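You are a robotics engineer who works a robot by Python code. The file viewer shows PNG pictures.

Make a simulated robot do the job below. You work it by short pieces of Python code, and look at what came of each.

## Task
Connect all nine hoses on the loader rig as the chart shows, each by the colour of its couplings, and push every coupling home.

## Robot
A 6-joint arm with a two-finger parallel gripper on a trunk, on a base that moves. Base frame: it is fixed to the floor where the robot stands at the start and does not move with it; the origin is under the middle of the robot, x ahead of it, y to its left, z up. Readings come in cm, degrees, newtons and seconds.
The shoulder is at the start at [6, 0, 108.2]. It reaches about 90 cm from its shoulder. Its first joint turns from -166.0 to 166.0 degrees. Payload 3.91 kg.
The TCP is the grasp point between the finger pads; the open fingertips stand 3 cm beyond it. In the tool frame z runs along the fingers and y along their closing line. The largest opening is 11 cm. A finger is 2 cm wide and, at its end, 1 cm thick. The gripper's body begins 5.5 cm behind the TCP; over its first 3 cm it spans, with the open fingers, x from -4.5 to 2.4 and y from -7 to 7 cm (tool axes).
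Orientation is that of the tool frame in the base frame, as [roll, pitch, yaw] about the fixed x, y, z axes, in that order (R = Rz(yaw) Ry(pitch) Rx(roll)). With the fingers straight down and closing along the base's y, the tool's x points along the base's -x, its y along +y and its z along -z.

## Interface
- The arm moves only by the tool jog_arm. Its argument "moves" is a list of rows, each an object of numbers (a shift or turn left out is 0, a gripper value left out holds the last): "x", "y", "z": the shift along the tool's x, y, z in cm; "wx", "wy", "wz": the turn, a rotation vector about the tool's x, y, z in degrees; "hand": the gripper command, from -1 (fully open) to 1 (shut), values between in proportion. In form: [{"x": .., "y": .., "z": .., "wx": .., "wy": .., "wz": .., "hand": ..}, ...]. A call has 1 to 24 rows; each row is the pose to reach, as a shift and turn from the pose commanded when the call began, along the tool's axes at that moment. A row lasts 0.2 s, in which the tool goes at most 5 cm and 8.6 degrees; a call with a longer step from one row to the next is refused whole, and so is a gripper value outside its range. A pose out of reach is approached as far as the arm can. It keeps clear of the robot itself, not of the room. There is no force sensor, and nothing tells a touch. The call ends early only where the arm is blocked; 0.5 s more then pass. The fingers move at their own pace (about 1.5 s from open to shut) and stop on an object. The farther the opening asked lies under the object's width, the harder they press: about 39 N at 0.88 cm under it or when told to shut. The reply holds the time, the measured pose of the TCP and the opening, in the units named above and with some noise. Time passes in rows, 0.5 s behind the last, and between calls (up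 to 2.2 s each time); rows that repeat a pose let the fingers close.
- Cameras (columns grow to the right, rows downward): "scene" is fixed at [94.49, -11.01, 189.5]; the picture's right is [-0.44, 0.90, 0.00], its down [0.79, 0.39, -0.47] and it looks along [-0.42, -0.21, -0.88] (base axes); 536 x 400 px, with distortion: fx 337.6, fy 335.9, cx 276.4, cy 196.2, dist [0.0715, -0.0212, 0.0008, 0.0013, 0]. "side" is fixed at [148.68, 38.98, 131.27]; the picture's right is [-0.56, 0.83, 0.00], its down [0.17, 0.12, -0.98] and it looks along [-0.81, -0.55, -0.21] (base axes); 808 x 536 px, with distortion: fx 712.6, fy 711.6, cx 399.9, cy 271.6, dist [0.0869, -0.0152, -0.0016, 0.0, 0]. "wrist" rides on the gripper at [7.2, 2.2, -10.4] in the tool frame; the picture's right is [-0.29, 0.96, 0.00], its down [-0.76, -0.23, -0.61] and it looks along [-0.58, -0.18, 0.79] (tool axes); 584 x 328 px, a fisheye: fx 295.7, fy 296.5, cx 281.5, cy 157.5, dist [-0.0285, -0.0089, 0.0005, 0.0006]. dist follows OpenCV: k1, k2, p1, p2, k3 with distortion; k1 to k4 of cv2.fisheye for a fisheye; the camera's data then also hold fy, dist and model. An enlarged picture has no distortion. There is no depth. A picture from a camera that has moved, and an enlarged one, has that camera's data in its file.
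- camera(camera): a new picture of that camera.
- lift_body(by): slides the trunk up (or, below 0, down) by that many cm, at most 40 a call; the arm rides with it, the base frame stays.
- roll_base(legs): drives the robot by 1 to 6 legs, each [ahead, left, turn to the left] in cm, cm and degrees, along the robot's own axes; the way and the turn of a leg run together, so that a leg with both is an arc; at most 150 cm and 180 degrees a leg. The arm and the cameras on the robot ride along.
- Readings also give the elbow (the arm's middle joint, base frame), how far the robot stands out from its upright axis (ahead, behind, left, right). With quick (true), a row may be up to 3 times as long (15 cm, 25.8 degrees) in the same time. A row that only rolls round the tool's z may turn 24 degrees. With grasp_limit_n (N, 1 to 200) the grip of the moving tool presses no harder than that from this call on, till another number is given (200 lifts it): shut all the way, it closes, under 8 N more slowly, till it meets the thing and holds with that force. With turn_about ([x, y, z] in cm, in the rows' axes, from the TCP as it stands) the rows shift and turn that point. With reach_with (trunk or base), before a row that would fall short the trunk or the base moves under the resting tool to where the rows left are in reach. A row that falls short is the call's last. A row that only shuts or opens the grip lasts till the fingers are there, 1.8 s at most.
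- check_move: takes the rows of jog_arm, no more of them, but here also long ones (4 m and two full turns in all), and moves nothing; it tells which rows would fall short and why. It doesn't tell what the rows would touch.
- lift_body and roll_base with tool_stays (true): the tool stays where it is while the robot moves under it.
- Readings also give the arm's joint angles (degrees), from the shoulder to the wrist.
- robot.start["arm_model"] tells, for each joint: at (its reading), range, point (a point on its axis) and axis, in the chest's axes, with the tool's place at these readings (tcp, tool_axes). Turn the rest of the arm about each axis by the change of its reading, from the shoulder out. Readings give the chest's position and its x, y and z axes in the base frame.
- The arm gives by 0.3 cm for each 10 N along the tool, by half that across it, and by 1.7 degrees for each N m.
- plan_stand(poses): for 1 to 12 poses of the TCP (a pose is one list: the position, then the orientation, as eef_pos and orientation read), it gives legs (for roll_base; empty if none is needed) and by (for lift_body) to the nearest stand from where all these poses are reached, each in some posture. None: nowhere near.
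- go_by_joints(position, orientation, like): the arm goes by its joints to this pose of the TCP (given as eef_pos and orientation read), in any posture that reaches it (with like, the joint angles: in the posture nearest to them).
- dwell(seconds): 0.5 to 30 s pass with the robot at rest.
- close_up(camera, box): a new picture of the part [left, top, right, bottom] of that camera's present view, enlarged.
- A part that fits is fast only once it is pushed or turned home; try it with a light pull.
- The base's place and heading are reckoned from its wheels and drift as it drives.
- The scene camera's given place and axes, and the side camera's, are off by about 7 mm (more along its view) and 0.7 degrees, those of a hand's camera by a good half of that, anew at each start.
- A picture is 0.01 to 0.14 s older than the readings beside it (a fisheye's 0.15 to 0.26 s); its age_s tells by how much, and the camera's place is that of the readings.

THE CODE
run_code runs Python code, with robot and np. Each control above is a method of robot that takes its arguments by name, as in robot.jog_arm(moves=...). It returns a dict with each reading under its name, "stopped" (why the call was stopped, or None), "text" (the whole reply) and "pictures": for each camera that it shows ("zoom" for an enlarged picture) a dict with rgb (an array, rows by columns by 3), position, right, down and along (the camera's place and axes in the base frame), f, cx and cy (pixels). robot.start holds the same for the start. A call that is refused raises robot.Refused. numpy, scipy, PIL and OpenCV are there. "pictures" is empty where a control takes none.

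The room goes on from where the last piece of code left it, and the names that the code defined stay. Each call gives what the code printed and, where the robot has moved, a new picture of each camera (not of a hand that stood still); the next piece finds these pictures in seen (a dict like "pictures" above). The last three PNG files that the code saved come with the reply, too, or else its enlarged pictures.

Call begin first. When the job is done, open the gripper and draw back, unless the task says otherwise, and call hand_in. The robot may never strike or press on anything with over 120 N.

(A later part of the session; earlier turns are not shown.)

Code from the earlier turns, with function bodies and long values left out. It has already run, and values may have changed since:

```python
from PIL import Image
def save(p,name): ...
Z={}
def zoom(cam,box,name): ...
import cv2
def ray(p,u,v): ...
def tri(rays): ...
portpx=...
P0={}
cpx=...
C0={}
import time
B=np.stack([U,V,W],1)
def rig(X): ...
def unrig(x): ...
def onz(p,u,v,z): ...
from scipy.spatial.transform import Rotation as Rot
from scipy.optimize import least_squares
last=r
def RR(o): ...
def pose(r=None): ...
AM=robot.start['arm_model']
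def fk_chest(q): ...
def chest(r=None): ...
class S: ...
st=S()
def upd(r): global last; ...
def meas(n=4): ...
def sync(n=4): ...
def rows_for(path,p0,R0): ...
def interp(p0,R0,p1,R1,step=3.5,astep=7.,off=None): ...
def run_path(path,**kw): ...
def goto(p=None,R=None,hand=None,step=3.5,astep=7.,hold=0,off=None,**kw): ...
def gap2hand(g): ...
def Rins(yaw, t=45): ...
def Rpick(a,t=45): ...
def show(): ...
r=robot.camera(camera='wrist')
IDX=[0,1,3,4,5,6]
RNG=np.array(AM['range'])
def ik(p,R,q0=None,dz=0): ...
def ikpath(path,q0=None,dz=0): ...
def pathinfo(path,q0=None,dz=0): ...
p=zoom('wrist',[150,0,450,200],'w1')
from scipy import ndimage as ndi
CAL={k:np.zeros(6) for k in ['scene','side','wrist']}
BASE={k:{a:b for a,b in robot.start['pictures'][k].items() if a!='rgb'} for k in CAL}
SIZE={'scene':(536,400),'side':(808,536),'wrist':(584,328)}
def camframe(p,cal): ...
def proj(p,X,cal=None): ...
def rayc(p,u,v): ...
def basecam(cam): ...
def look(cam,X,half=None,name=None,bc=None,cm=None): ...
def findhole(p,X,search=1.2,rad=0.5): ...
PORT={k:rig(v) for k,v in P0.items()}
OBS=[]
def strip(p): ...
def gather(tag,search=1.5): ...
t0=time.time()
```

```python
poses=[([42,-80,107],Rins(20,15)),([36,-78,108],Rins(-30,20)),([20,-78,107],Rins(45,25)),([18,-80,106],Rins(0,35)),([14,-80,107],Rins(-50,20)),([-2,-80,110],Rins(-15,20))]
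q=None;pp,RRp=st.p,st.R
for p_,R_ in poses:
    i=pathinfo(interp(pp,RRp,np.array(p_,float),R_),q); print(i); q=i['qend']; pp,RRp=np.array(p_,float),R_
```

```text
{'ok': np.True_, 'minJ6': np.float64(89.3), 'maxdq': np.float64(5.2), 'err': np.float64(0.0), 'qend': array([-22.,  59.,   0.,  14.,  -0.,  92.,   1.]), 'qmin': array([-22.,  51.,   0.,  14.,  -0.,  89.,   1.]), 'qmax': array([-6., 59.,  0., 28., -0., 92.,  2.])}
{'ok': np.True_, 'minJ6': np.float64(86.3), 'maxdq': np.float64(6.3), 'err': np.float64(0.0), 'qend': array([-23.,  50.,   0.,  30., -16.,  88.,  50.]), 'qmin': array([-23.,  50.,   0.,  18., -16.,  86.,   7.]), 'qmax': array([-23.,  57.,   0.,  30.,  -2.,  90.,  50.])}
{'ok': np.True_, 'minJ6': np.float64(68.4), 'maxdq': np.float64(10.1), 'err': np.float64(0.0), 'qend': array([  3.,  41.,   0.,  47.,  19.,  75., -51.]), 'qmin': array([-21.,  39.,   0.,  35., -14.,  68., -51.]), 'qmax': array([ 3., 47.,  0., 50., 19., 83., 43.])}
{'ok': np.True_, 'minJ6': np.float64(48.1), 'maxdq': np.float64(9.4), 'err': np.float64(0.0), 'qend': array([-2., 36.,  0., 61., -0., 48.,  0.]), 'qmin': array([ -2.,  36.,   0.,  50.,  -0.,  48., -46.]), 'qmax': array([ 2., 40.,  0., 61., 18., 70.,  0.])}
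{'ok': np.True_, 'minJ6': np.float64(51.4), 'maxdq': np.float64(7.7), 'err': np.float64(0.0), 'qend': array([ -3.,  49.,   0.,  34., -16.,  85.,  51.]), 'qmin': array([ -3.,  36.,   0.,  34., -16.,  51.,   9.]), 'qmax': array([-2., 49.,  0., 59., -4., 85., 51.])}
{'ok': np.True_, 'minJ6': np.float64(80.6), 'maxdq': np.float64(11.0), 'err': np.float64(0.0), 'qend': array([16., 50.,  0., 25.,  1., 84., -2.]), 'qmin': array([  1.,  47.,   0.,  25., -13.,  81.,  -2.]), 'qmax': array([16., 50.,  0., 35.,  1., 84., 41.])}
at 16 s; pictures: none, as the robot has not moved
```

```python
for i,(p_,R_) in enumerate(poses):
    goto(p_,R_); upd(robot.dwell(seconds=1.2)); show(); gather('p%d'%(i+1),search=1.7)
```

```text
t 19.7 tcp [ 42.16 -79.87 107.22] cmd [ 42. -80. 107.] gap 11.01 q [-22.7, 58.8, 0.0, 13.9, -0.4, 92.2, 1.5] chest [ 18.  -10.6  98.4]
p1 [('A2', [-3.0, 36.0], np.float64(0.92), np.float64(0.5)), ('A1', [-14.0, 53.0], np.float64(0.93), np.float64(0.5)), ('B2', [-13.0, 38.0], np.float64(0.92), np.float64(0.51)), ('B1', [-21.0, 49.0], np.float64(0.94), np.float64(0.52)), ('TILTA', [-41.0, 68.0], np.float64(0.94), np.float64(0.51))]
t 23.0 tcp [ 36.03 -77.99 108.08] cmd [ 36. -78. 108.] gap 11.01 q [-22.9, 49.8, 0.0, 29.7, -15.4, 87.7, 50.3] chest [ 18.  -10.5  98.4]
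p2 [('A2', [21.0, 57.0], np.float64(0.95), np.float64(0.5)), ('A1', [18.0, 74.0], np.float64(0.95), np.float64(0.51)), ('T', [7.0, 37.0], np.float64(0.92), np.float64(0.49)), ('B3', [10.0, 47.0], np.float64(0.94), np.float64(0.51)), ('B2', [9.0, 56.0], np.float64(0.95), np.float64(0.51)), ('B1', [7.0, 65.0], np.float64(0.95), np.float64(0.51)), ('TILTA', [-4.0, 75.0], np.float64(0.95), np.float64(0.51))]
t 27.5 tcp [ 20.02 -77.84 107.16] cmd [ 20. -78. 107.] gap 11.01 q [2.4, 40.9, 0.0, 47.7, 19.3, 74.9, -51.1] chest [ 17.9 -10.5  98.4]
p3 [('P', [-66.0, 53.0], np.float64(0.95), np.float64(0.53)), ('A3', [-66.0, 65.0], np.float64(0.95), np.float64(0.52)), ('A2', [-71.0, 61.0], np.float64(0.95), np.float64(0.51)), ('A1', [-74.0, 57.0], np.float64(0.95), np.float64(0.52)), ('T', [-53.0, 40.0], np.float64(0.93), np.float64(0.5)), ('B3', [-57.0, 52.0], np.float64(0.94), np.float64(0.52)), ('B2', [-66.0, 53.0], np.float64(0.94), np.float64(0.52)), ('B1', [-64.0, 52.0], np.float64(0.94), np.float64(0.49)), ('TILTA', [-61.0, 45.0], np.float64(0.94), np.float64(0.53))]
t 30.5 tcp [ 18.03 -80.06 106.1 ] cmd [ 18. -80. 106.] gap 11.01 q [-1.6, 35.5, 0.0, 61.1, 0.3, 48.5, 0.2] chest [ 17.9 -10.5  98.4]
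p4 [('TANK', [-9.0, 25.0], np.float64(0.9), np.float64(0.5)), ('PUMP', [-16.0, 35.0], np.float64(0.9), np.float64(0.5)), ('M', [-10.0, 58.0], np.float64(0.93), np.float64(0.49)), ('P', [-30.0, 84.0], np.float64(0.94), np.float64(0.5)), ('T', [-33.0, 63.0], np.float64(0.94), np.float64(0.51)), ('B3', [-36.0, 71.0], np.float64(0.94), np.float64(0.5)), ('B2', [-48.0, 75.0], np.float64(0.93), np.float64(0.5)), ('B1', [-52.0, 69.0], np.float64(0.94), np.float64(0.49))]
t 33.7 tcp [ 13.89 -79.94 107.11] cmd [ 14. -80. 107.] gap 11.01 q [-3.0, 48.4, 0.0, 33.9, -15.4, 85.4, 51.2] chest [ 17.9 -10.6  98.4]
p5 [('TANK', [-9.0, 27.0], np.float64(0.94), np.float64(0.51)), ('PUMP', [-10.0, 38.0], np.float64(0.95), np.float64(0.5)), ('GRABA', [18.0, 36.0], np.float64(0.76), np.float64(0.36)), ('M', [7.0, 54.0], np.float64(0.96), np.float64(0.5)), ('P', [6.0, 80.0], np.float64(0.96), np.float64(0.52)), ('T', [-8.0, 60.0], np.float64(0.95), np.float64(0.5))]
t 36.4 tcp [ -1.91 -79.96 110.11] cmd [ -2. -80. 110.] gap 11.01 q [16.0, 49.9, 0.0, 25.9, 1.0, 84.1, -2.3] chest [ 17.7 -10.8  98.4]
p6 [('GAUGE', [-20.0, 22.0], np.float64(0.96), np.float64(0.54)), ('TANK', [-26.0, 33.0], np.float64(0.96), np.float64(0.54)), ('PUMP', [-30.0, 40.0], np.float64(0.96), np.float64(0.53)), ('GRABB', [-17.0, 26.0], np.float64(0.96), np.float64(0.5))]
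at 36 s; pictures: scene, wrist, side, 116_zoom.png, 117_zoom.png, 118_zoom.png
```

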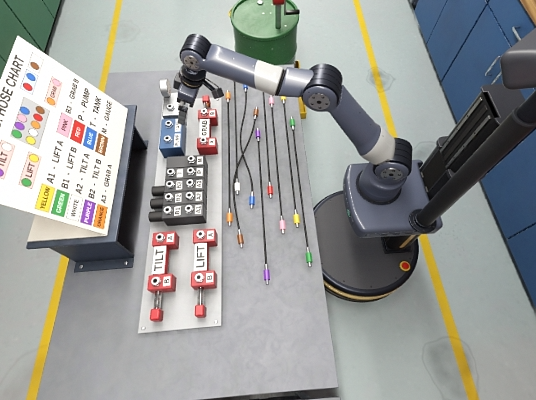

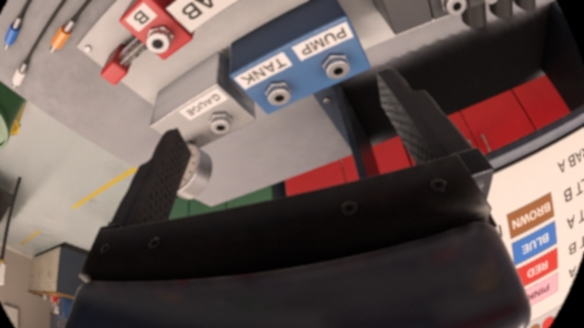

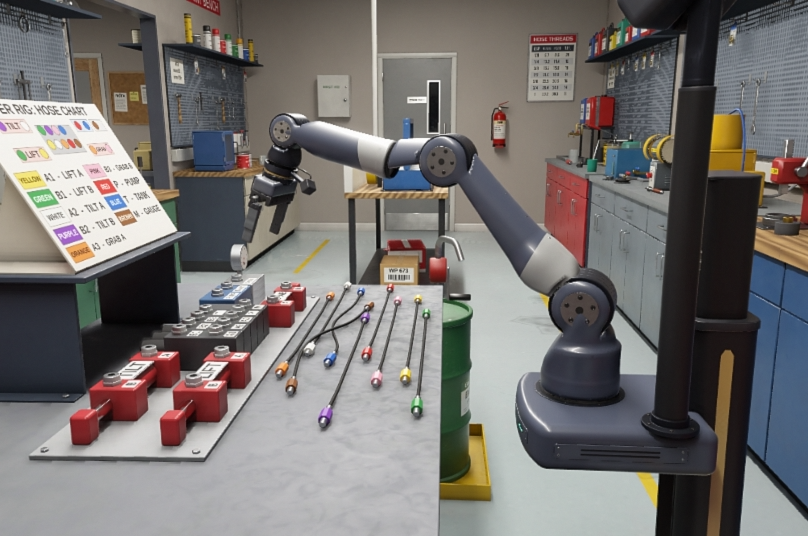

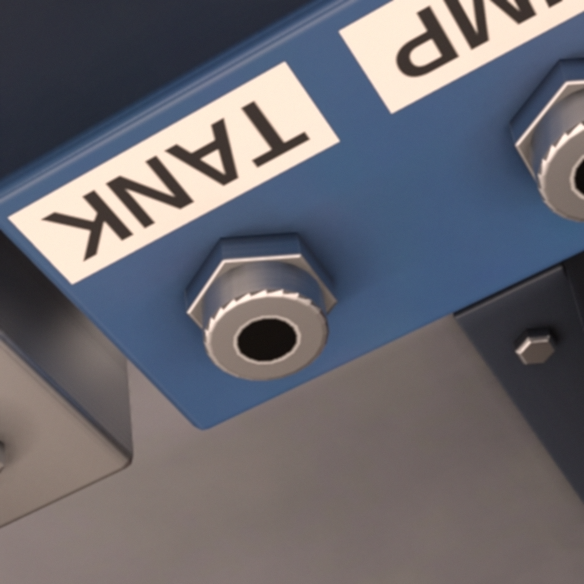

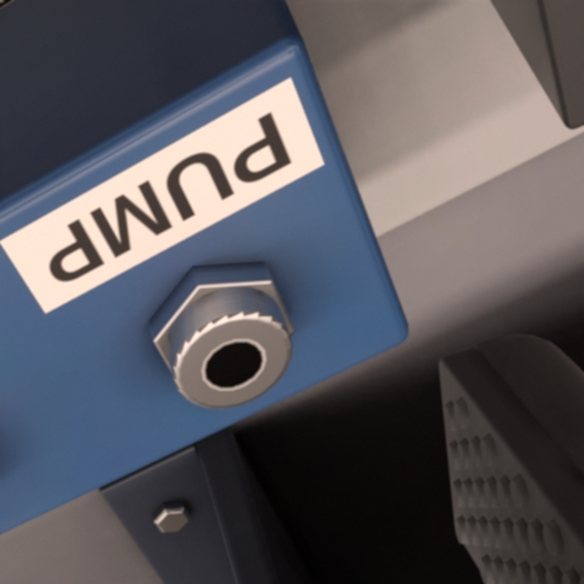

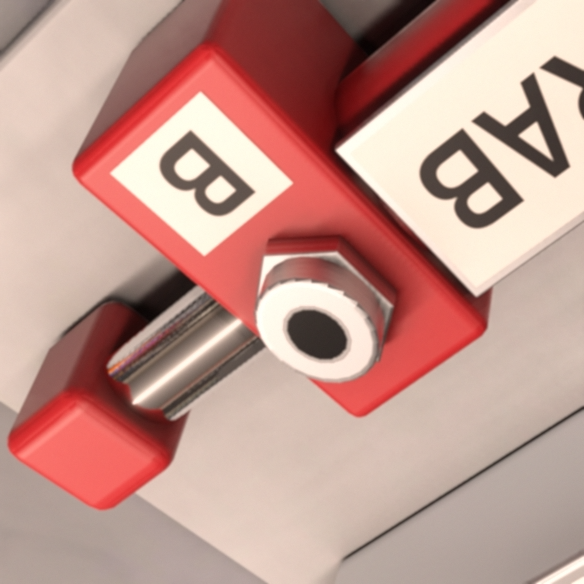

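```python
for n in Z:
    if 'cam' not in Z[n]: Z[n]['cam']={'s':'scene','d':'side'}.get(n[0],'wrist')
FOBS=[]
for k,v in portpx.items():
    for n,a,b in v:
        p=Z[n]; o,d=rayc(p,a,b); X=o+d*(PORT[k][2]-o[2])/d[2]
        h=findhole(p,X,0.3)
        FOBS.append((strip(p),k,h[0] if h else np.array([a,b],float),n))
        print(k,n,None if h is None else ((h[0]-[a,b]).round(1),round(h[1],2)),end='; ')
OBS=[o for o in OBS if not(o[1]=='GRABA' and o[3]=='p5')]
CPL={k:rig(v) for k,v in C0.items()}
COBS=[(strip(Z[n]),k,np.array([a,b],float),n) for k,v in cpx.items() for n,a,b in v]
def bundle():
    names=list(PORT)+list(CPL); ix={k:i for i,k in enumerate(names)}; cams=list(CAL)
    x0=np.r_[np.concatenate([CAL[c] for c in cams]),np.concatenate([PORT[k] for k in PORT]+[CPL[k] for k in CPL])]
    allo=OBS+FOBS+COBS
    fr=[camframe(p,np.zeros(6)) for p,_,_,_ in allo]
    def res(x,raw=False):
        cal={c:x[6*i:6*i+6] for i,c in enumerate(cams)}; Rm={c:Rot.from_rotvec(cal[c][3:],degrees=True).as_matrix() for c in cams}; P=x[18:].reshape(-1,3); out=[]
        for (p,k,uv,t),(o,M) in zip(allo,fr):
            c=p['cam']; Y=(P[ix[k]]-o-M@cal[c][:3])@(M@Rm[c]); e=(Y[:2]/Y[2]*p['f']+[p['cx'],p['cy']]-uv)*Y[2]/p['f']
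            out.append(e if raw else e/(0.08 if k in CPL else 0.03))
        if raw: return np.array(out)
        pr=[np.r_[cal[c][:3]/.7,cal[c][3:]/.7] for c in cams]
        zc=P[len(PORT):,2]; 
        zA=np.array([P[ix[k],2] for k in ['GAUGE','TANK','PUMP','M','P','A3','A2','A1','T','B3','B2','B1']]); zB=np.array([P[ix[k],2] for k in ['GRABA','GRABB','TILTA','TILTB','LIFTA','LIFTB']])
        return np.r_[np.concatenate(out),np.concatenate(pr),(zc-zc.mean())/.1,(zA-zA.mean())/.05,(zB-zB.mean())/.05]
    s=least_squares(res,x0,loss='soft_l1',f_scale=2)
    for i,c in enumerate(cams): CAL[c]=s.x[6*i:6*i+6]
    P=s.x[18:].reshape(-1,3)
    for k in PORT: PORT[k]=P[ix[k]]
    for k in CPL: CPL[k]=P[ix[k]]
    e=res(s.x,True)
    for t in dict.fromkeys(o[3] for o in allo):
        m=np.array([o[3]==t for o in allo]); print(t,m.sum(),e[m].mean(0).round(3),e[m].std(0).round(3))
bundle()
for c in CAL: print(c,CAL[c].round(2))
for k in PORT: print(k,PORT[k].round(2))
for k in CPL: print(k,CPL[k].round(2))
```

```text
GAUGE s1 (array([-0.6, -0.1]), np.float64(0.83)); GAUGE d1 None; TANK s1 (array([-0.2, -0.5]), np.float64(0.85)); TANK d1 (array([-0.3,  0.2]), np.float64(0.77)); PUMP s1 (array([-0.1, -1.1]), np.float64(0.89)); PUMP d1 (array([ 0.3, -0.1]), np.float64(0.76)); GRABB s1 (array([-0.2, -1.8]), np.float64(0.81)); GRABB d1 None; GRABA s1 (array([-0.2, -0.9]), np.float64(0.83)); GRABA d1 (array([-0.3,  0.2]), np.float64(0.79)); M s2 (array([-0.5, -0.5]), np.float64(0.86)); M d1 (array([-0.2,  0.7]), np.float64(0.82)); P s2 (array([-0.1, -0.9]), np.float64(0.89)); P d1 (array([-0.2,  1.4]), np.float64(0.8)); A3 s2 (array([0.3, 0.6]), np.float64(0.87)); A3 d1 (array([-1.1,  0.8]), np.float64(0.84)); A2 s2 (array([-0.5,  0.1]), np.float64(0.87)); A2 d1 (array([-0.4,  0.4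]), np.float64(0.86)); A1 s2 (array([-0.5, -1. ]), np.float64(0.88)); A1 d1 (array([-0.4, -0.6]), np.float64(0.86)); T s2 (array([-0.5, -0.4]), np.float64(0.88)); T d1 (array([0.1, 1.4]), np.float64(0.83)); B3 s2 (array([-0.9,  0.3]), np.float64(0.87)); B3 d1 (array([-0. , -0.2]), np.float64(0.85)); B2 s2 (array([-1.3,  0. ]), np.float64(0.88)); B2 d1 (array([0.2, 0.1]), np.float64(0.83)); B1 s2 (array([0. , 0.2]), np.float64(0.9)); B1 d1 (array([ 0.3, -0.2]), np.float64(0.85)); TILTA s3 (array([-0.5, -0.5]), np.float64(0.88)); TILTA d2 (array([-0.4,  0.5]), np.float64(0.88)); TILTB s3 (array([-0.6, -0. ]), np.float64(0.88)); TILTB d2 (array([-0.9, -0.5]), np.float64(0.89)); LIFTA s3 (array([0.1, 0.4]), np.float64(0.83)); LIFTA d2 (array([0.6, 0.2]), np.float64(0.85)); LIFTB s3 (array([-0.6, -0.6]), np.float64(0.84)); LIFTB d2 (array([-0. , -0.4]), np.float64(0.88)); p0 9 [-0.039 -0.007] [0.014 0.012]
p1 5 [-0.002  0.136] [0.011 0.006]
p2 7 [-0.021 -0.014] [0.007 0.008]
p3 9 [ 0.017 -0.007] [0.014 0.005]
p4 8 [ 0.018 -0.027] [0.007 0.013]
p5 5 [0.042 0.015] [0.009 0.016]
p6 4 [-0.005  0.016] [0.01  0.006]
s1 5 [0.011 0.001] [0.011 0.005]
d1 14 [-0.002 -0.001] [0.013 0.006]
s2 9 [-0.007 -0.004] [0.007 0.005]
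s3 4 [0.005 0.008] [0.006 0.014]
d2 4 [0.002 0.002] [0.008 0.007]
s5 9 [-0.001  0.002] [0.012 0.008]
d3 9 [ 0.001 -0.005] [0.013 0.016]
s4 9 [-0.009  0.   ] [0.016 0.007]
d4 9 [0.009 0.005] [0.017 0.016]
scene [-1.98 -1.2  -0.49 -0.76  0.34  1.32]
side [-3.3  -0.53  0.62 -0.15  1.24  0.6 ]
wrist [ 0.41  0.02 -0.15  0.09 -0.41  0.27]
GAUGE [-13.91 -89.7   96.4 ]
TANK [ -6.21 -89.9   96.4 ]
PUMP [  0.38 -90.05  96.4 ]
GRABB [-11.6  -77.77  95.17]
GRABA [  1.39 -78.1   95.18]
M [  9.56 -81.9   96.39]
P [ 14.13 -82.02  96.37]
A3 [ 18.75 -82.13  96.37]
A2 [ 23.34 -82.23  96.37]
A1 [ 27.94 -82.35  96.36]
T [ 13.98 -88.43  96.38]
B3 [ 18.58 -88.55  96.38]
B2 [ 23.18 -88.64  96.37]
B1 [ 27.78 -88.76  96.36]
TILTA [ 36.04 -90.95  95.17]
TILTB [ 49.04 -91.3   95.17]
LIFTA [ 36.32 -78.96  95.17]
LIFTB [ 49.34 -79.27  95.17]
orange1 [ 28.98 -70.71  88.83]
brown1 [ 36.7  -67.55  88.82]
white1 [ 17.55 -67.71  88.79]
blue1 [ 23.32 -62.96  88.79]
purple1 [ 49.03 -60.16  88.82]
red1 [ 20.06 -56.54  88.84]
pink1 [ 33.29 -53.7   88.81]
yellow1 [ 31.71 -48.91  88.84]
green1 [ 45.02 -46.72  88.85]
orange2 [-24.34 -69.42  88.82]
white2 [-35.56 -66.42  88.84]
blue2 [-29.25 -62.17  88.81]
brown2 [-14.81 -58.92  88.8 ]
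purple2 [ -4.24 -58.91  88.84]
red2 [-33.06 -54.91  88.84]
pink2 [-19.93 -52.44  88.84]
yellow2 [-21.55 -47.52  88.86]
green2 [ -8.24 -45.45  88.85]
at 36 s; pictures: none, as the robot has not moved
```

```python
def T2(*obs):
    X,e=tri([rayc(Z[n] if isinstance(n,str) else n,a,b) for n,a,b in obs]); return X,max(e)
def onzc(n,a,b,z):
    o,d=rayc(Z[n] if isinstance(n,str) else n,a,b); return o+d*(z-o[2])/d[2]
for nm,o in {'valve top +u,+v':(('s2',343,311),('d1',359,479)),'valve top -u,+v':(('s2',351,43),('d1',514,316)),'valve top +u,-v':(('s2',167,321),('d1',13,475)),
 'liftA top +u,+v':(('s3',375,78),('d2',741,149)),'liftB top +u,+v':(('s3',374,231),('d2',646,270)),'grabA top +u,+v':(('s1',403,338),('d1',624,314)),'grabB top -u,+v':(('s1',402,170),('d1',697,229)),
 'gauge top -u,+v':(('s1',264,97),('d1',495,167)),'plate -u,+v':(('s1',427,119),('d1',765,279)),'dial face ctr':(('s1',199,80),('d1',397,88))}.items():
    X,e=T2(*o); print(nm,X.round(2),round(e,2))
path=interp(st.p,st.R,np.array([20,-66,108.]),Rins(0,20))+interp(np.array([20,-66,108.]),Rins(0,20),np.array([33,-66,100.]),Rpick([1,0,0]))
print(pathinfo(path))
```

```text
valve top +u,+v [ 30.32 -78.19  94.89] 0.08
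valve top -u,+v [  7.52 -77.65  94.88] 0.02
valve top +u,-v [ 29.82 -90.68  94.8 ] 0.03
liftA top +u,+v [ 38.67 -74.66  93.76] 0.03
liftB top +u,+v [ 51.33 -74.87  93.71] 0.11
grabA top +u,+v [  4.25 -73.7   94.12] 0.04
grabB top -u,+v [-13.37 -73.55  93.7 ] 0.03
gauge top -u,+v [-21.68 -85.07  94.89] 0.01
plate -u,+v [-23.75 -71.97  88.65] 0.0
dial face ctr [-19.68 -89.28  99.29] 0.01
{'ok': np.True_, 'minJ6': np.float64(64.0), 'maxdq': np.float64(8.3), 'err': np.float64(0.0), 'qend': array([-3., 36.,  0., 75., 47., 74., 75.]), 'qmin': array([-5., 19.,  0., 37., -1., 64., -2.]), 'qmax': array([14., 44.,  0., 77., 47., 81., 75.])}
at 36 s; pictures: none, as the robot has not moved
```

```python
goto([20,-66,108.],Rins(0,20),hand=gap2hand(4.0)); goto([34,-67.3,100.],Rpick([1,0,0])); upd(robot.dwell(seconds=1)); show()
def annot(p,pts,name,lines=()):
    im=np.ascontiguousarray(np.asarray(p['rgb']).astype(np.uint8)).copy()
    for X in pts:
        u,v=proj(p,np.array(X,float)); cv2.drawMarker(im,(int(round(u)),int(round(v))),(0,255,0),cv2.MARKER_CROSS,9,1)
    for L in lines:
        cv2.polylines(im,[np.round(proj(p,np.array(L,float))*16).astype(np.int32)],False,(0,255,255),1,cv2.LINE_AA,4)
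    Image.fromarray(im).save(name+'.png')
p,R=pose(); g=last['finger_gap']/2
pads=[[p+R@np.array([x,s*g,z]) for x,z in [(-1,-3),(-1,3),(1,3),(1,-3)]] for s in(-1,1)]
a=look('wrist',CPL['brown1'],half=49,name='w1')
b=look('side',p,cm=12,name='d5'); annot(b,[p],'d5',pads)
c=look('scene',p,cm=14,name='s6'); annot(c,[p],'s6',pads)
```

```text
t 43.2 tcp [ 33.96 -67.11 100.07] cmd [ 34.  -67.3 100. ] gap 4.01 q [-3.5, 38.0, 0.0, 72.0, 47.4, 74.5, 76.8] chest [ 17.7 -10.6  98.5]
at 43 s; pictures: scene, wrist, side, w1.png, d5.png, s6.png
```

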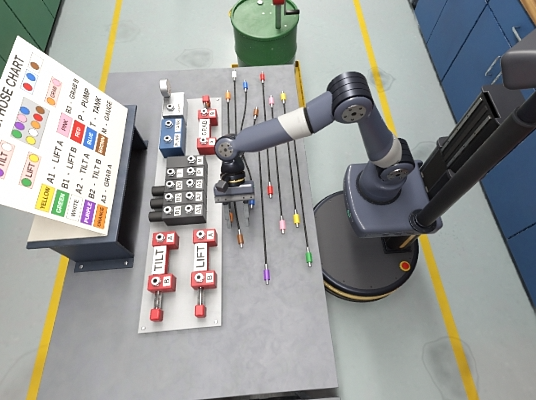

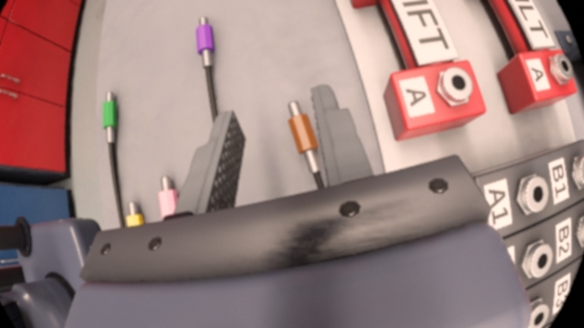

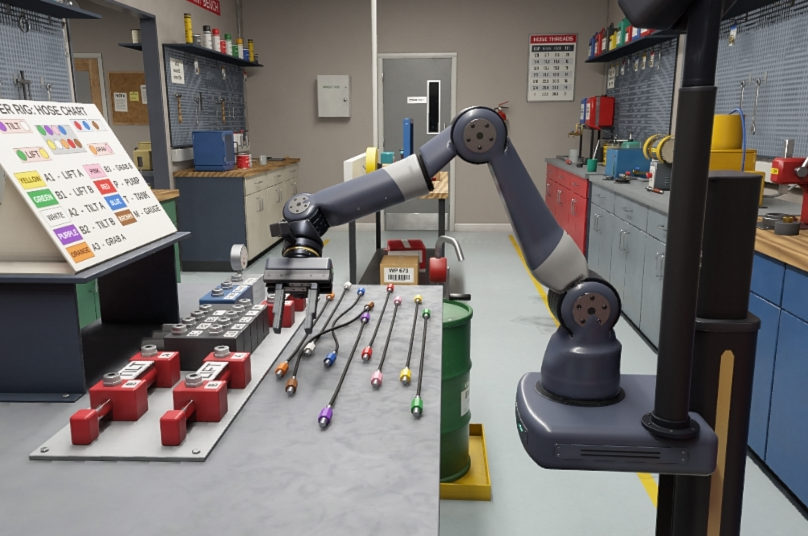

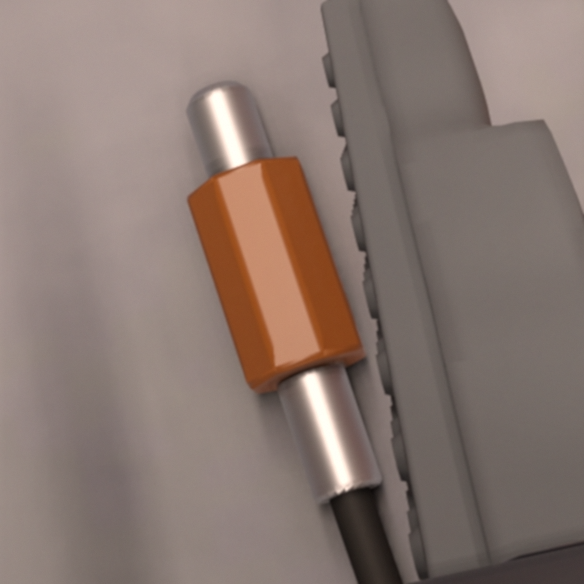

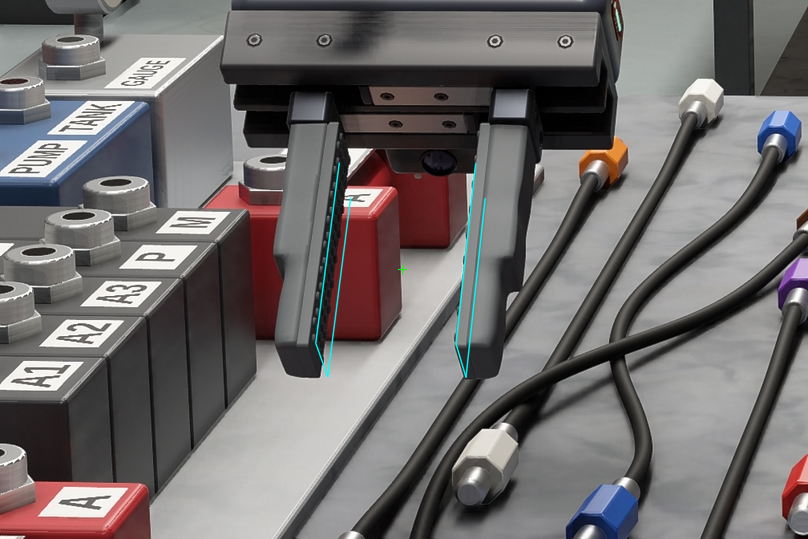

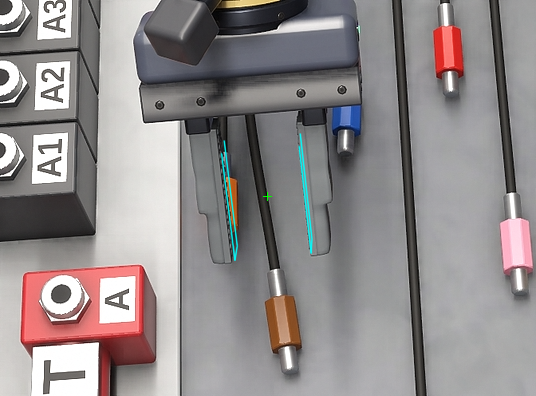

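```python
z=88.82
f=lambda a,b:onzc('w1',a,b,z)
tip,bf,br,fe=f(218,95),f(243.5,178),f(307,371),f(350,491)
print(tip.round(2),bf.round(2),br.round(2),fe.round(2))
print('nip',np.linalg.norm(tip-bf),'body',np.linalg.norm(bf-br),'ferrule',np.linalg.norm(br-fe),'width',np.linalg.norm(f(189,199)-f(298,158)),'nipd',np.linalg.norm(f(190,125)-f(258,101)),'ferd',np.linalg.norm(f(319,500)-f(381,481)),'hose',np.linalg.norm(f(345,540)-f(389,526)))
a=(tip-fe);a/=np.linalg.norm(a);print(a,(bf+br)/2)
look('side',CPL['brown1'],half=67,name='d6')
print(onzc('s6',290,370,z),onzc('s6',276,270,z))
```

```text
[ 39.86 -67.28  88.82] [ 38.54 -67.37  88.82] [ 35.56 -67.63  88.82] [ 33.75 -67.83  88.82]
nip 1.318483566183072 body 2.9952223904472297 ferrule 1.8157383282764432 width 1.6885735603492849 nipd 1.053540528215795 ferd 0.9086785972836935 hose 0.6436437242236991
[0.99586492 0.09084639 0.        ] [ 37.05066504 -67.49831513  88.82      ]
[ 39.71490935 -67.29251595  88.82      ] [ 33.57566795 -67.79005096  88.82      ]
at 43 s; pictures: d6.png
```

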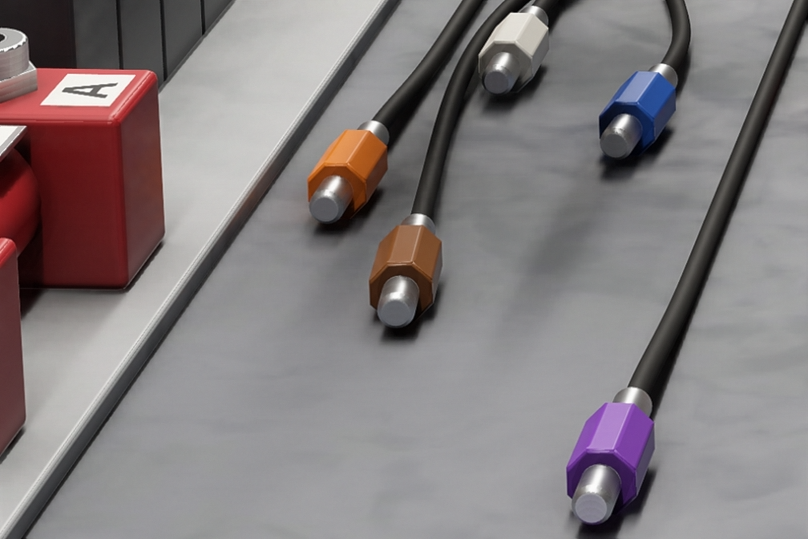

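```python
ZT=87.97; ZC=88.82
def Gof(t,h=0.78):
    t=np.radians(t); return np.array([-1+h*np.cos(t),0,3-h*np.sin(t)])
def cplwire(c,a,up=None):
    a=np.array(a,float)/np.linalg.norm(a); e1=np.cross(a,[0,0,1.] if up is None else up); e1/=np.linalg.norm(e1); e2=np.cross(a,e1)
    def ring(s,r,n,ph=0): 
        t=np.linspace(0,2*np.pi,n+1)+ph; return c+s*a+r*(np.outer(np.cos(t),e1)+np.outer(np.sin(t),e2))
    return [ring(1.5,.92,8,np.pi/8),ring(-1.5,.92,8,np.pi/8),ring(2.9,.5,16),ring(-3.3,.45,16)]
def padwire():
    p,R=pose(); g=last['finger_gap']/2
    return [[p+R@np.array([x,s*g,z]) for x,z in [(-1,0),(-1,3),(1,3),(1,0)]] for s in(-1,1)]
def settle(p=None,R=None,n=2,tol=0.04):
    p=st.p.copy() if p is None else np.array(p,float); R=st.R.copy() if R is None else R
    for i in range(n+1):
        upd(robot.dwell(seconds=.5)); pm,Rm=pose(); e=p-pm; ea=Rot.from_matrix(R@Rm.T)
        if (np.linalg.norm(e)<tol and np.degrees(ea.magnitude())<.3) or i==n: break
        st.p,st.R=pm,Rm; goto(p,R,hold=1)
    st.p,st.R=pm,Rm
    return e
def pickpose(c,a,t=45,back=0.2,h=0.78):
    R=Rpick(a,t); a=np.array(a,float)/np.linalg.norm(a); G=Gof(t,h)
    return np.array(c)-back*a-R@G,R
c=np.array([37.0,-67.5,ZC]); a=np.array([.9959,.0908,0])
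pp,Rp=pickpose(c,a); G=Gof(45)
for yaw in (0,-20,-35):
    Ri=Rins(yaw); pi=PORT['M']+[0,0,3.1+3]-Ri@G
    path=interp(st.p,st.R,pp,Rp)+interp(pp,Rp,pp+[0,0,12],Rp)+interp(pp+[0,0,12],Rp,pi+[0,0,3],Ri,off=G)+interp(pi+[0,0,3],Ri,pi-[0,0,4],Ri)
    print(yaw,pathinfo(path))
goto(pp+[0,0,2.5],Rp); print(settle(pp+[0,0,2.5],Rp)); goto(pp+[0,0,.3],step=1); print(settle(pp+[0,0,.3],Rp)); show()
annot(look('side',c,half=67),[],'d6',padwire()+cplwire(c,a))
annot(look('wrist',c,half=60),[],'w1',padwire()+cplwire(c,a))
```

```text
0 {'ok': np.True_, 'minJ6': np.float64(24.7), 'maxdq': np.float64(9.9), 'err': np.float64(0.0), 'qend': array([  8.,  37.,   0.,  75.,  16.,  25., -21.]), 'qmin': array([ -5.,  32.,   0.,  55.,   5.,  25., -21.]), 'qmax': array([ 8., 48.,  0., 75., 49., 83., 79.])}
-20 {'ok': np.True_, 'minJ6': np.float64(27.8), 'maxdq': np.float64(6.6), 'err': np.float64(0.0), 'qend': array([  1.,  37.,   0.,  74., -27.,  28.,  37.]), 'qmin': array([ -5.,  33.,   0.,  53., -27.,  28.,  29.]), 'qmax': array([ 1., 48.,  0., 74., 49., 84., 79.])}
-35 {'ok': np.True_, 'minJ6': np.float64(39.8), 'maxdq': np.float64(6.2), 'err': np.float64(0.0), 'qend': array([ -3.,  40.,   0.,  69., -41.,  40.,  62.]), 'qmin': array([ -6.,  36.,   0.,  50., -41.,  40.,  52.]), 'qmax': array([-3., 48.,  0., 73., 49., 85., 79.])}
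[-0.08771444  0.1258187   0.13842712]
[-0.02924406 -0.0708567  -0.09157288]
t 50.3 tcp [ 35.42 -67.58  91.26] cmd [ 35.42 -67.58  91.26] gap 4.01 q [-5.1, 47.5, 0.0, 72.6, 48.8, 70.0, 66.7] chest [ 17.7 -10.6  98.5]
at 50 s; pictures: scene, wrist, side, d6.png, w1.png
```

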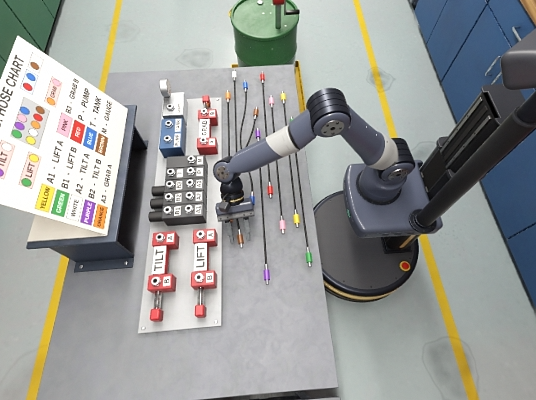

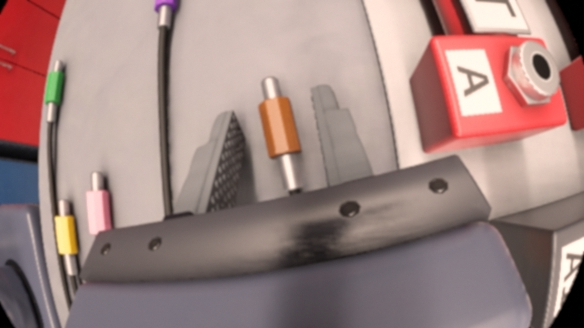

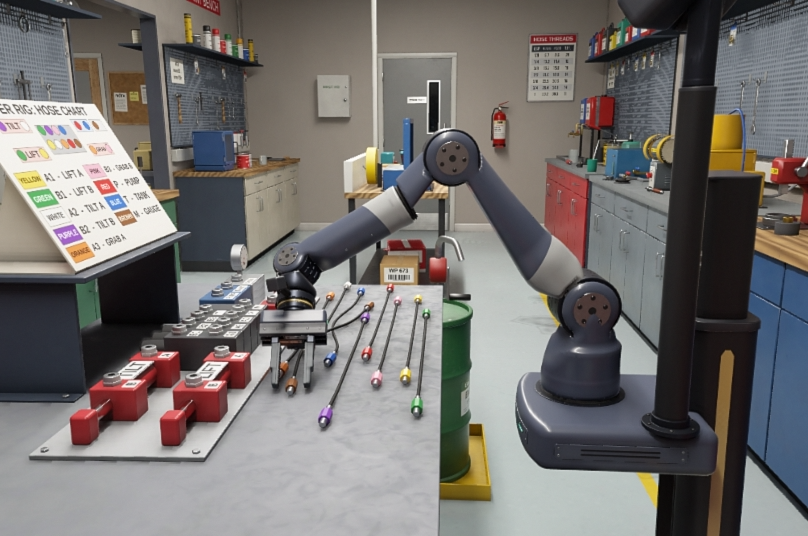

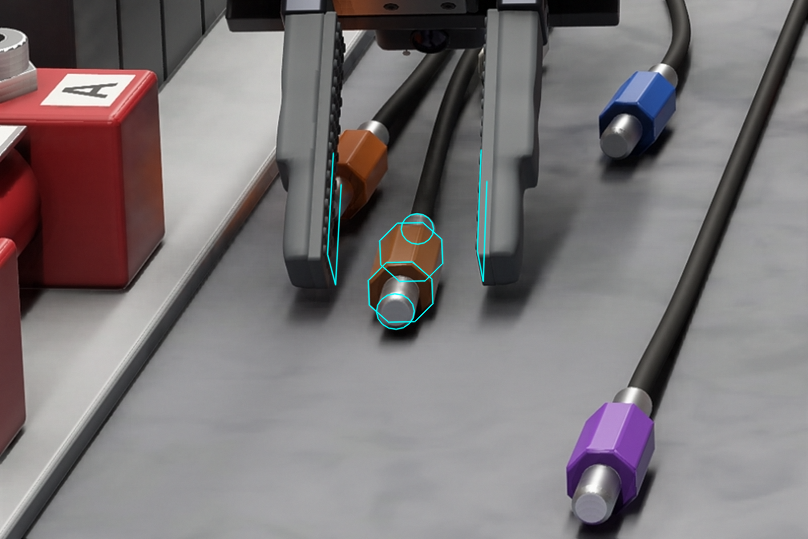

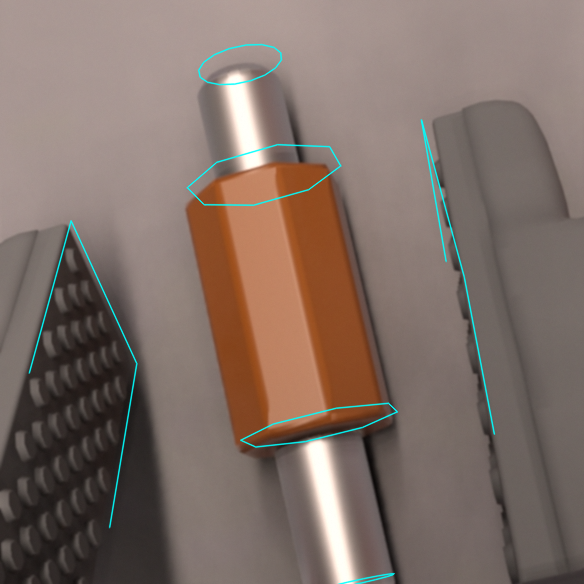

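```python
c=np.array([36.87,-67.52,ZC]); pp,Rp=pickpose(c,a)
goto(pp,Rp,hold=1); upd(robot.dwell(seconds=.5)); print(pose()[0]-pp)
goto(hand=1.0,hold=5); upd(robot.dwell(seconds=.5)); show(); print(pose()[0]-pp)
pg,Rg=pose(); st.c=Rg.T@(c-pg); st.c[1]=0; st.a=Rg.T@a; st.a[1]=0; st.a/=np.linalg.norm(st.a); print(st.c,st.a)
goto(st.p+[0,0,3],step=1.5); upd(robot.dwell(seconds=.5)); show()
def held():
    p,R=pose(); return p+R@st.c,R@st.a,R
def heldwire():
    c,a,R=held(); return cplwire(c,a,R[:,1])
def cplwire(c,a,up=None):
    a=np.array(a,float)/np.linalg.norm(a); e1=np.cross(a,[0,0,1.] if up is None else up); e1/=np.linalg.norm(e1); e2=np.cross(a,e1)
    def ring(s,r,n,ph=0): 
        t=np.linspace(0,2*np.pi,n+1)+ph; return c+s*a+r*(np.outer(np.cos(t),e1)+np.outer(np.sin(t),e2))
    return [ring(1.5,.866,8,np.pi/8),ring(-1.5,.866,8,np.pi/8),ring(2.9,.45,16),ring(-3.3,.45,16)]
annot(look('side',held()[0],half=67),[],'d6',heldwire())
annot(look('wrist',held()[0],half=60),[],'w1',heldwire())
```

```text
[ 0.00323659 -0.09585609 -0.01842712]
t 53.6 tcp [ 35.29 -67.73  90.84] cmd [ 35.26 -67.67  90.87] gap 1.58 q [-5.0, 48.0, 0.0, 72.5, 48.8, 69.9, 66.3] chest [ 17.7 -10.6  98.5]
[ 0.02348881 -0.06136192 -0.02842712]
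[-0.2995568   0.          2.55703899] [0.70710774 0.         0.70710582]
t 54.9 tcp [ 35.22 -67.68  93.66] cmd [ 35.26 -67.67  93.87] gap 1.58 q [-5.0, 45.3, 0.0, 71.6, 47.9, 72.3, 69.2] chest [ 17.7 -10.6  98.5]
at 55 s; pictures: scene, wrist, side, d6.png, w1.png
```

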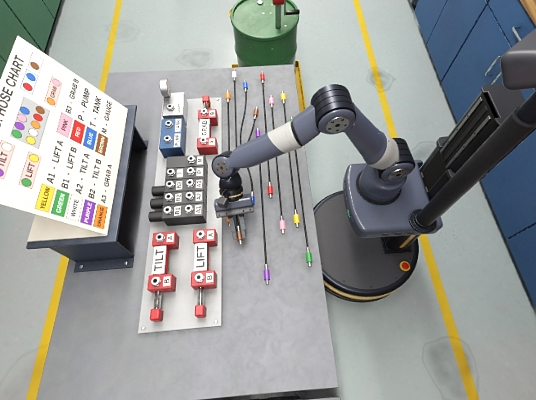

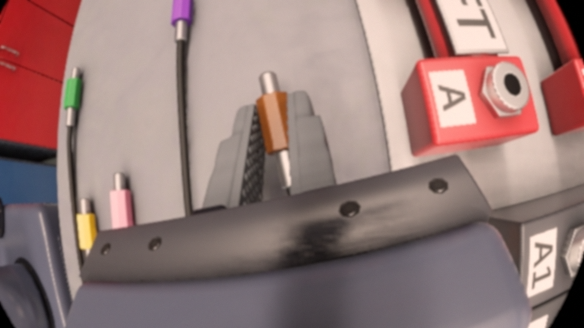

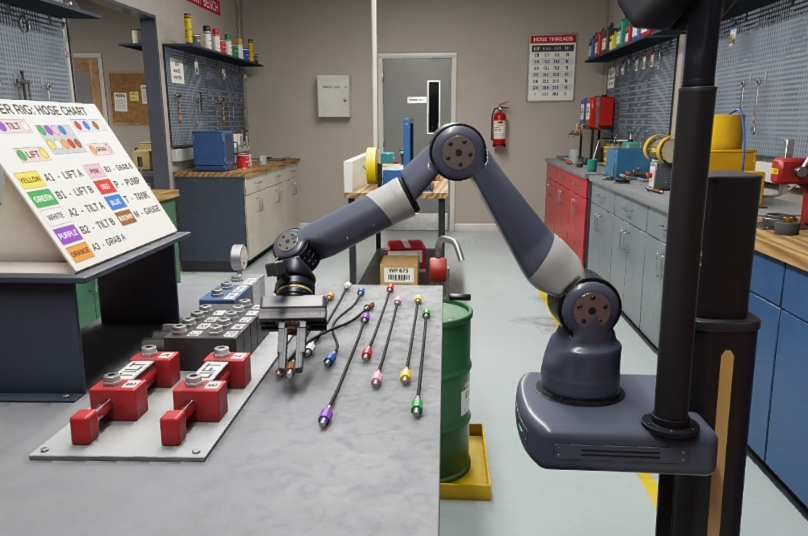

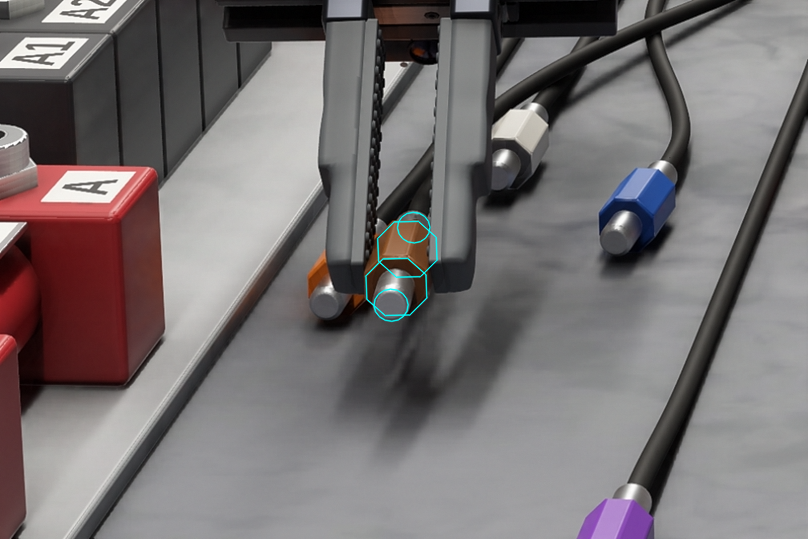

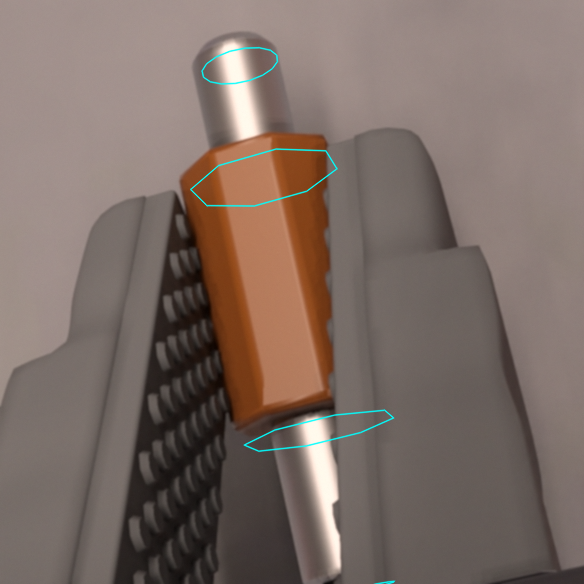

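```python
def Rheld(yaw):
    t=np.degrees(np.arctan2(st.a[0],st.a[2])); return Rins(yaw,t)
def over(port,h,yaw):
    R=Rheld(yaw); return PORT[port]+[0,0,h+2.9]-R@st.c,R
goto(st.p+[0,0,9],step=2.5)
pi,Ri=over('M',3,-20)
goto(pi+[0,0,3],Ri,off=st.c,step=2.5,astep=6); goto(pi,Ri,step=1.5); upd(robot.dwell(seconds=1)); show()
def portwire(k):
    t=np.linspace(0,2*np.pi,25); return [PORT[k]+.51*np.stack([np.cos(t),np.sin(t),0*t],1)]
def views(k,cams=('side','wrist','scene'),raw=False):
    c,a,R=held(); mid=(c+PORT[k])/2
    for cam in cams:
        if cam=='wrist': p=look(cam,c+1.5*a,half=70)
        else: p=look(cam,mid,half=67 if cam=='side' else 45)
        Z['v_'+cam]=p; annot(p,[],'v_'+cam,[] if raw else heldwire()+portwire(k))
views('M')
```

```text
t 62.2 tcp [ 10.24 -79.96 103.87] cmd [ 10.25 -80.   103.89] gap 1.58 q [1.3, 34.5, 0.0, 70.9, -22.6, 33.0, 31.8] chest [ 17.7 -10.6  98.5]
at 62 s; pictures: scene, wrist, side, v_side.png, v_wrist.png, v_scene.png
```

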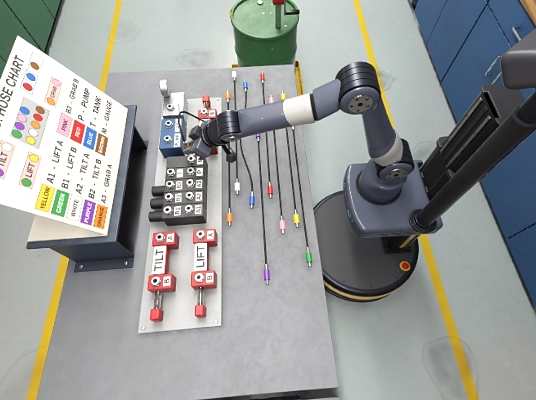

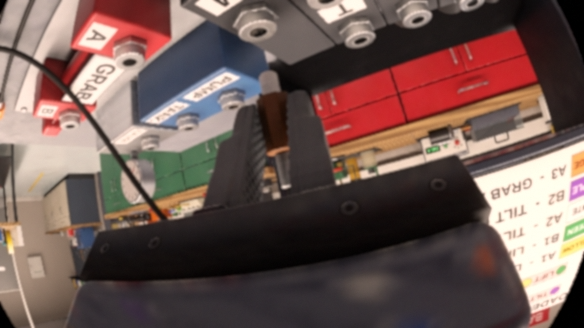

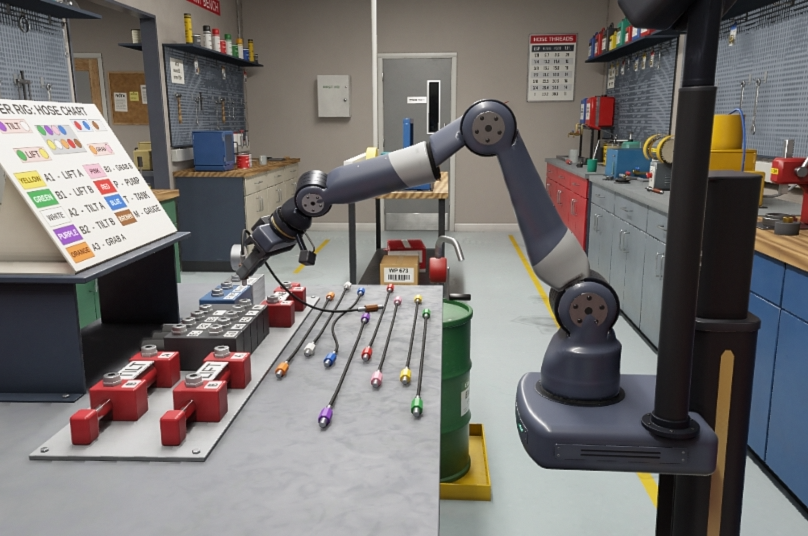

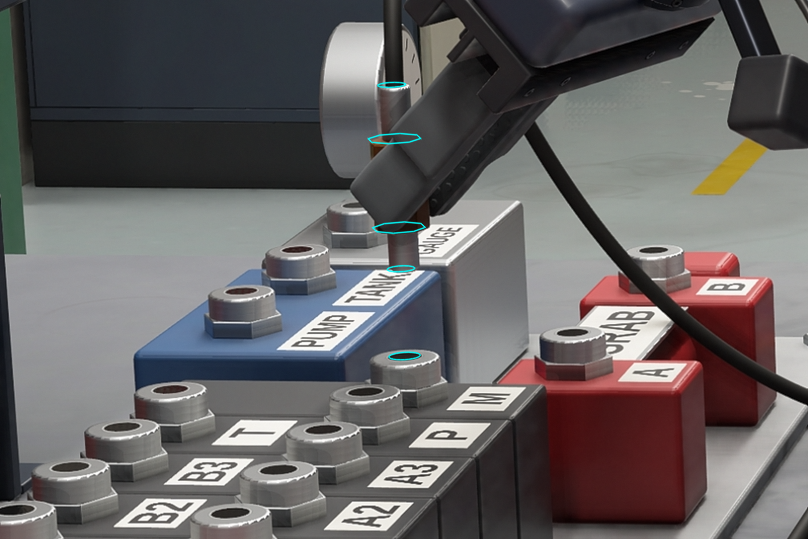

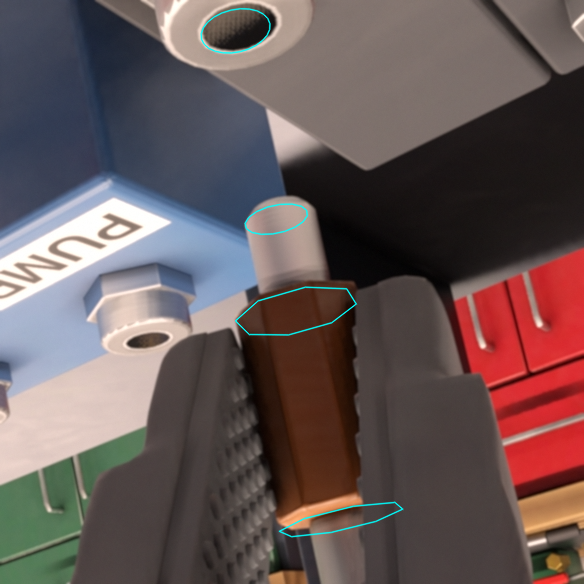

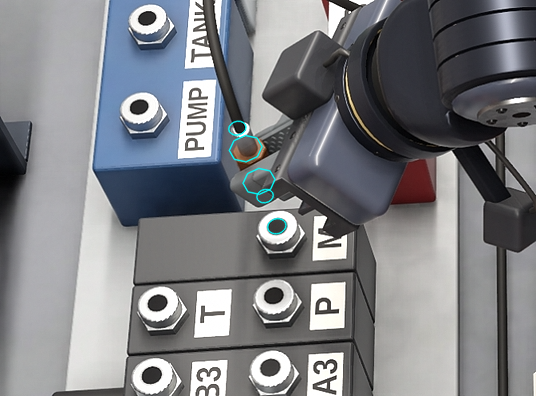

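```python
pi,Ri=over('M',0.6,-20)
st.p,st.R=pose()
goto(pi,Ri,step=1); upd(robot.dwell(seconds=1)); show(); print('tip-port',(held()[0]+2.9*held()[1]-PORT['M']).round(2),held()[1].round(3))
def crop(p,X,hw,k):
    u,v=proj(p,X); u=int(round(u));v=int(round(v)); q=dict(p)
    im=cv2.copyMakeBorder(np.asarray(p['rgb']).astype(np.uint8),hw,hw,hw,hw,cv2.BORDER_CONSTANT)[v:v+2*hw,u:u+2*hw]
    q['rgb']=cv2.resize(im,None,fx=k,fy=k,interpolation=cv2.INTER_CUBIC); q['f']=p['f']*k; q['cx']=(p['cx']-(u-hw)+.5)*k-.5; q['cy']=(p['cy']-(v-hw)+.5)*k-.5
    return q
def bright(p,g=0.6):
    q=dict(p); q['rgb']=(255*(np.asarray(p['rgb'])/255.)**g).astype(np.uint8); return q
def vline(k): return [np.array([PORT[k],PORT[k]+[0,0,.4]]),np.array([PORT[k]+[0,0,6.8],PORT[k]+[0,0,8.5]])]
def views(k,cams=('side','wrist','scene')):
    c,a,R=held(); tip=c+2.9*a
    for cam in cams:
        if cam=='wrist': p=look(cam,c+2.2*a,half=55)
        elif cam=='side': p=crop(look(cam,c+.5*a,half=67),c+.5*a,150,2)
        else: p=crop(look(cam,c+.5*a,half=45),c+.5*a,80,3)
        p=bright(p,.75); Z['v_'+cam]=p; annot(p,[],'v_'+cam,heldwire()+portwire(k)+vline(k))
views('M')
```

```text
t 64.2 tcp [ 10.27 -80.01 101.4 ] cmd [ 10.25 -80.   101.49] gap 1.58 q [1.4, 36.2, 0.0, 72.6, -24.8, 29.7, 34.5] chest [ 17.7 -10.6  98.5]
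tip-port [ 0.03 -0.02  0.51] [ 0.002 -0.001 -1.   ]
at 64 s; pictures: scene, wrist, side, v_side.png, v_wrist.png, v_scene.png
```

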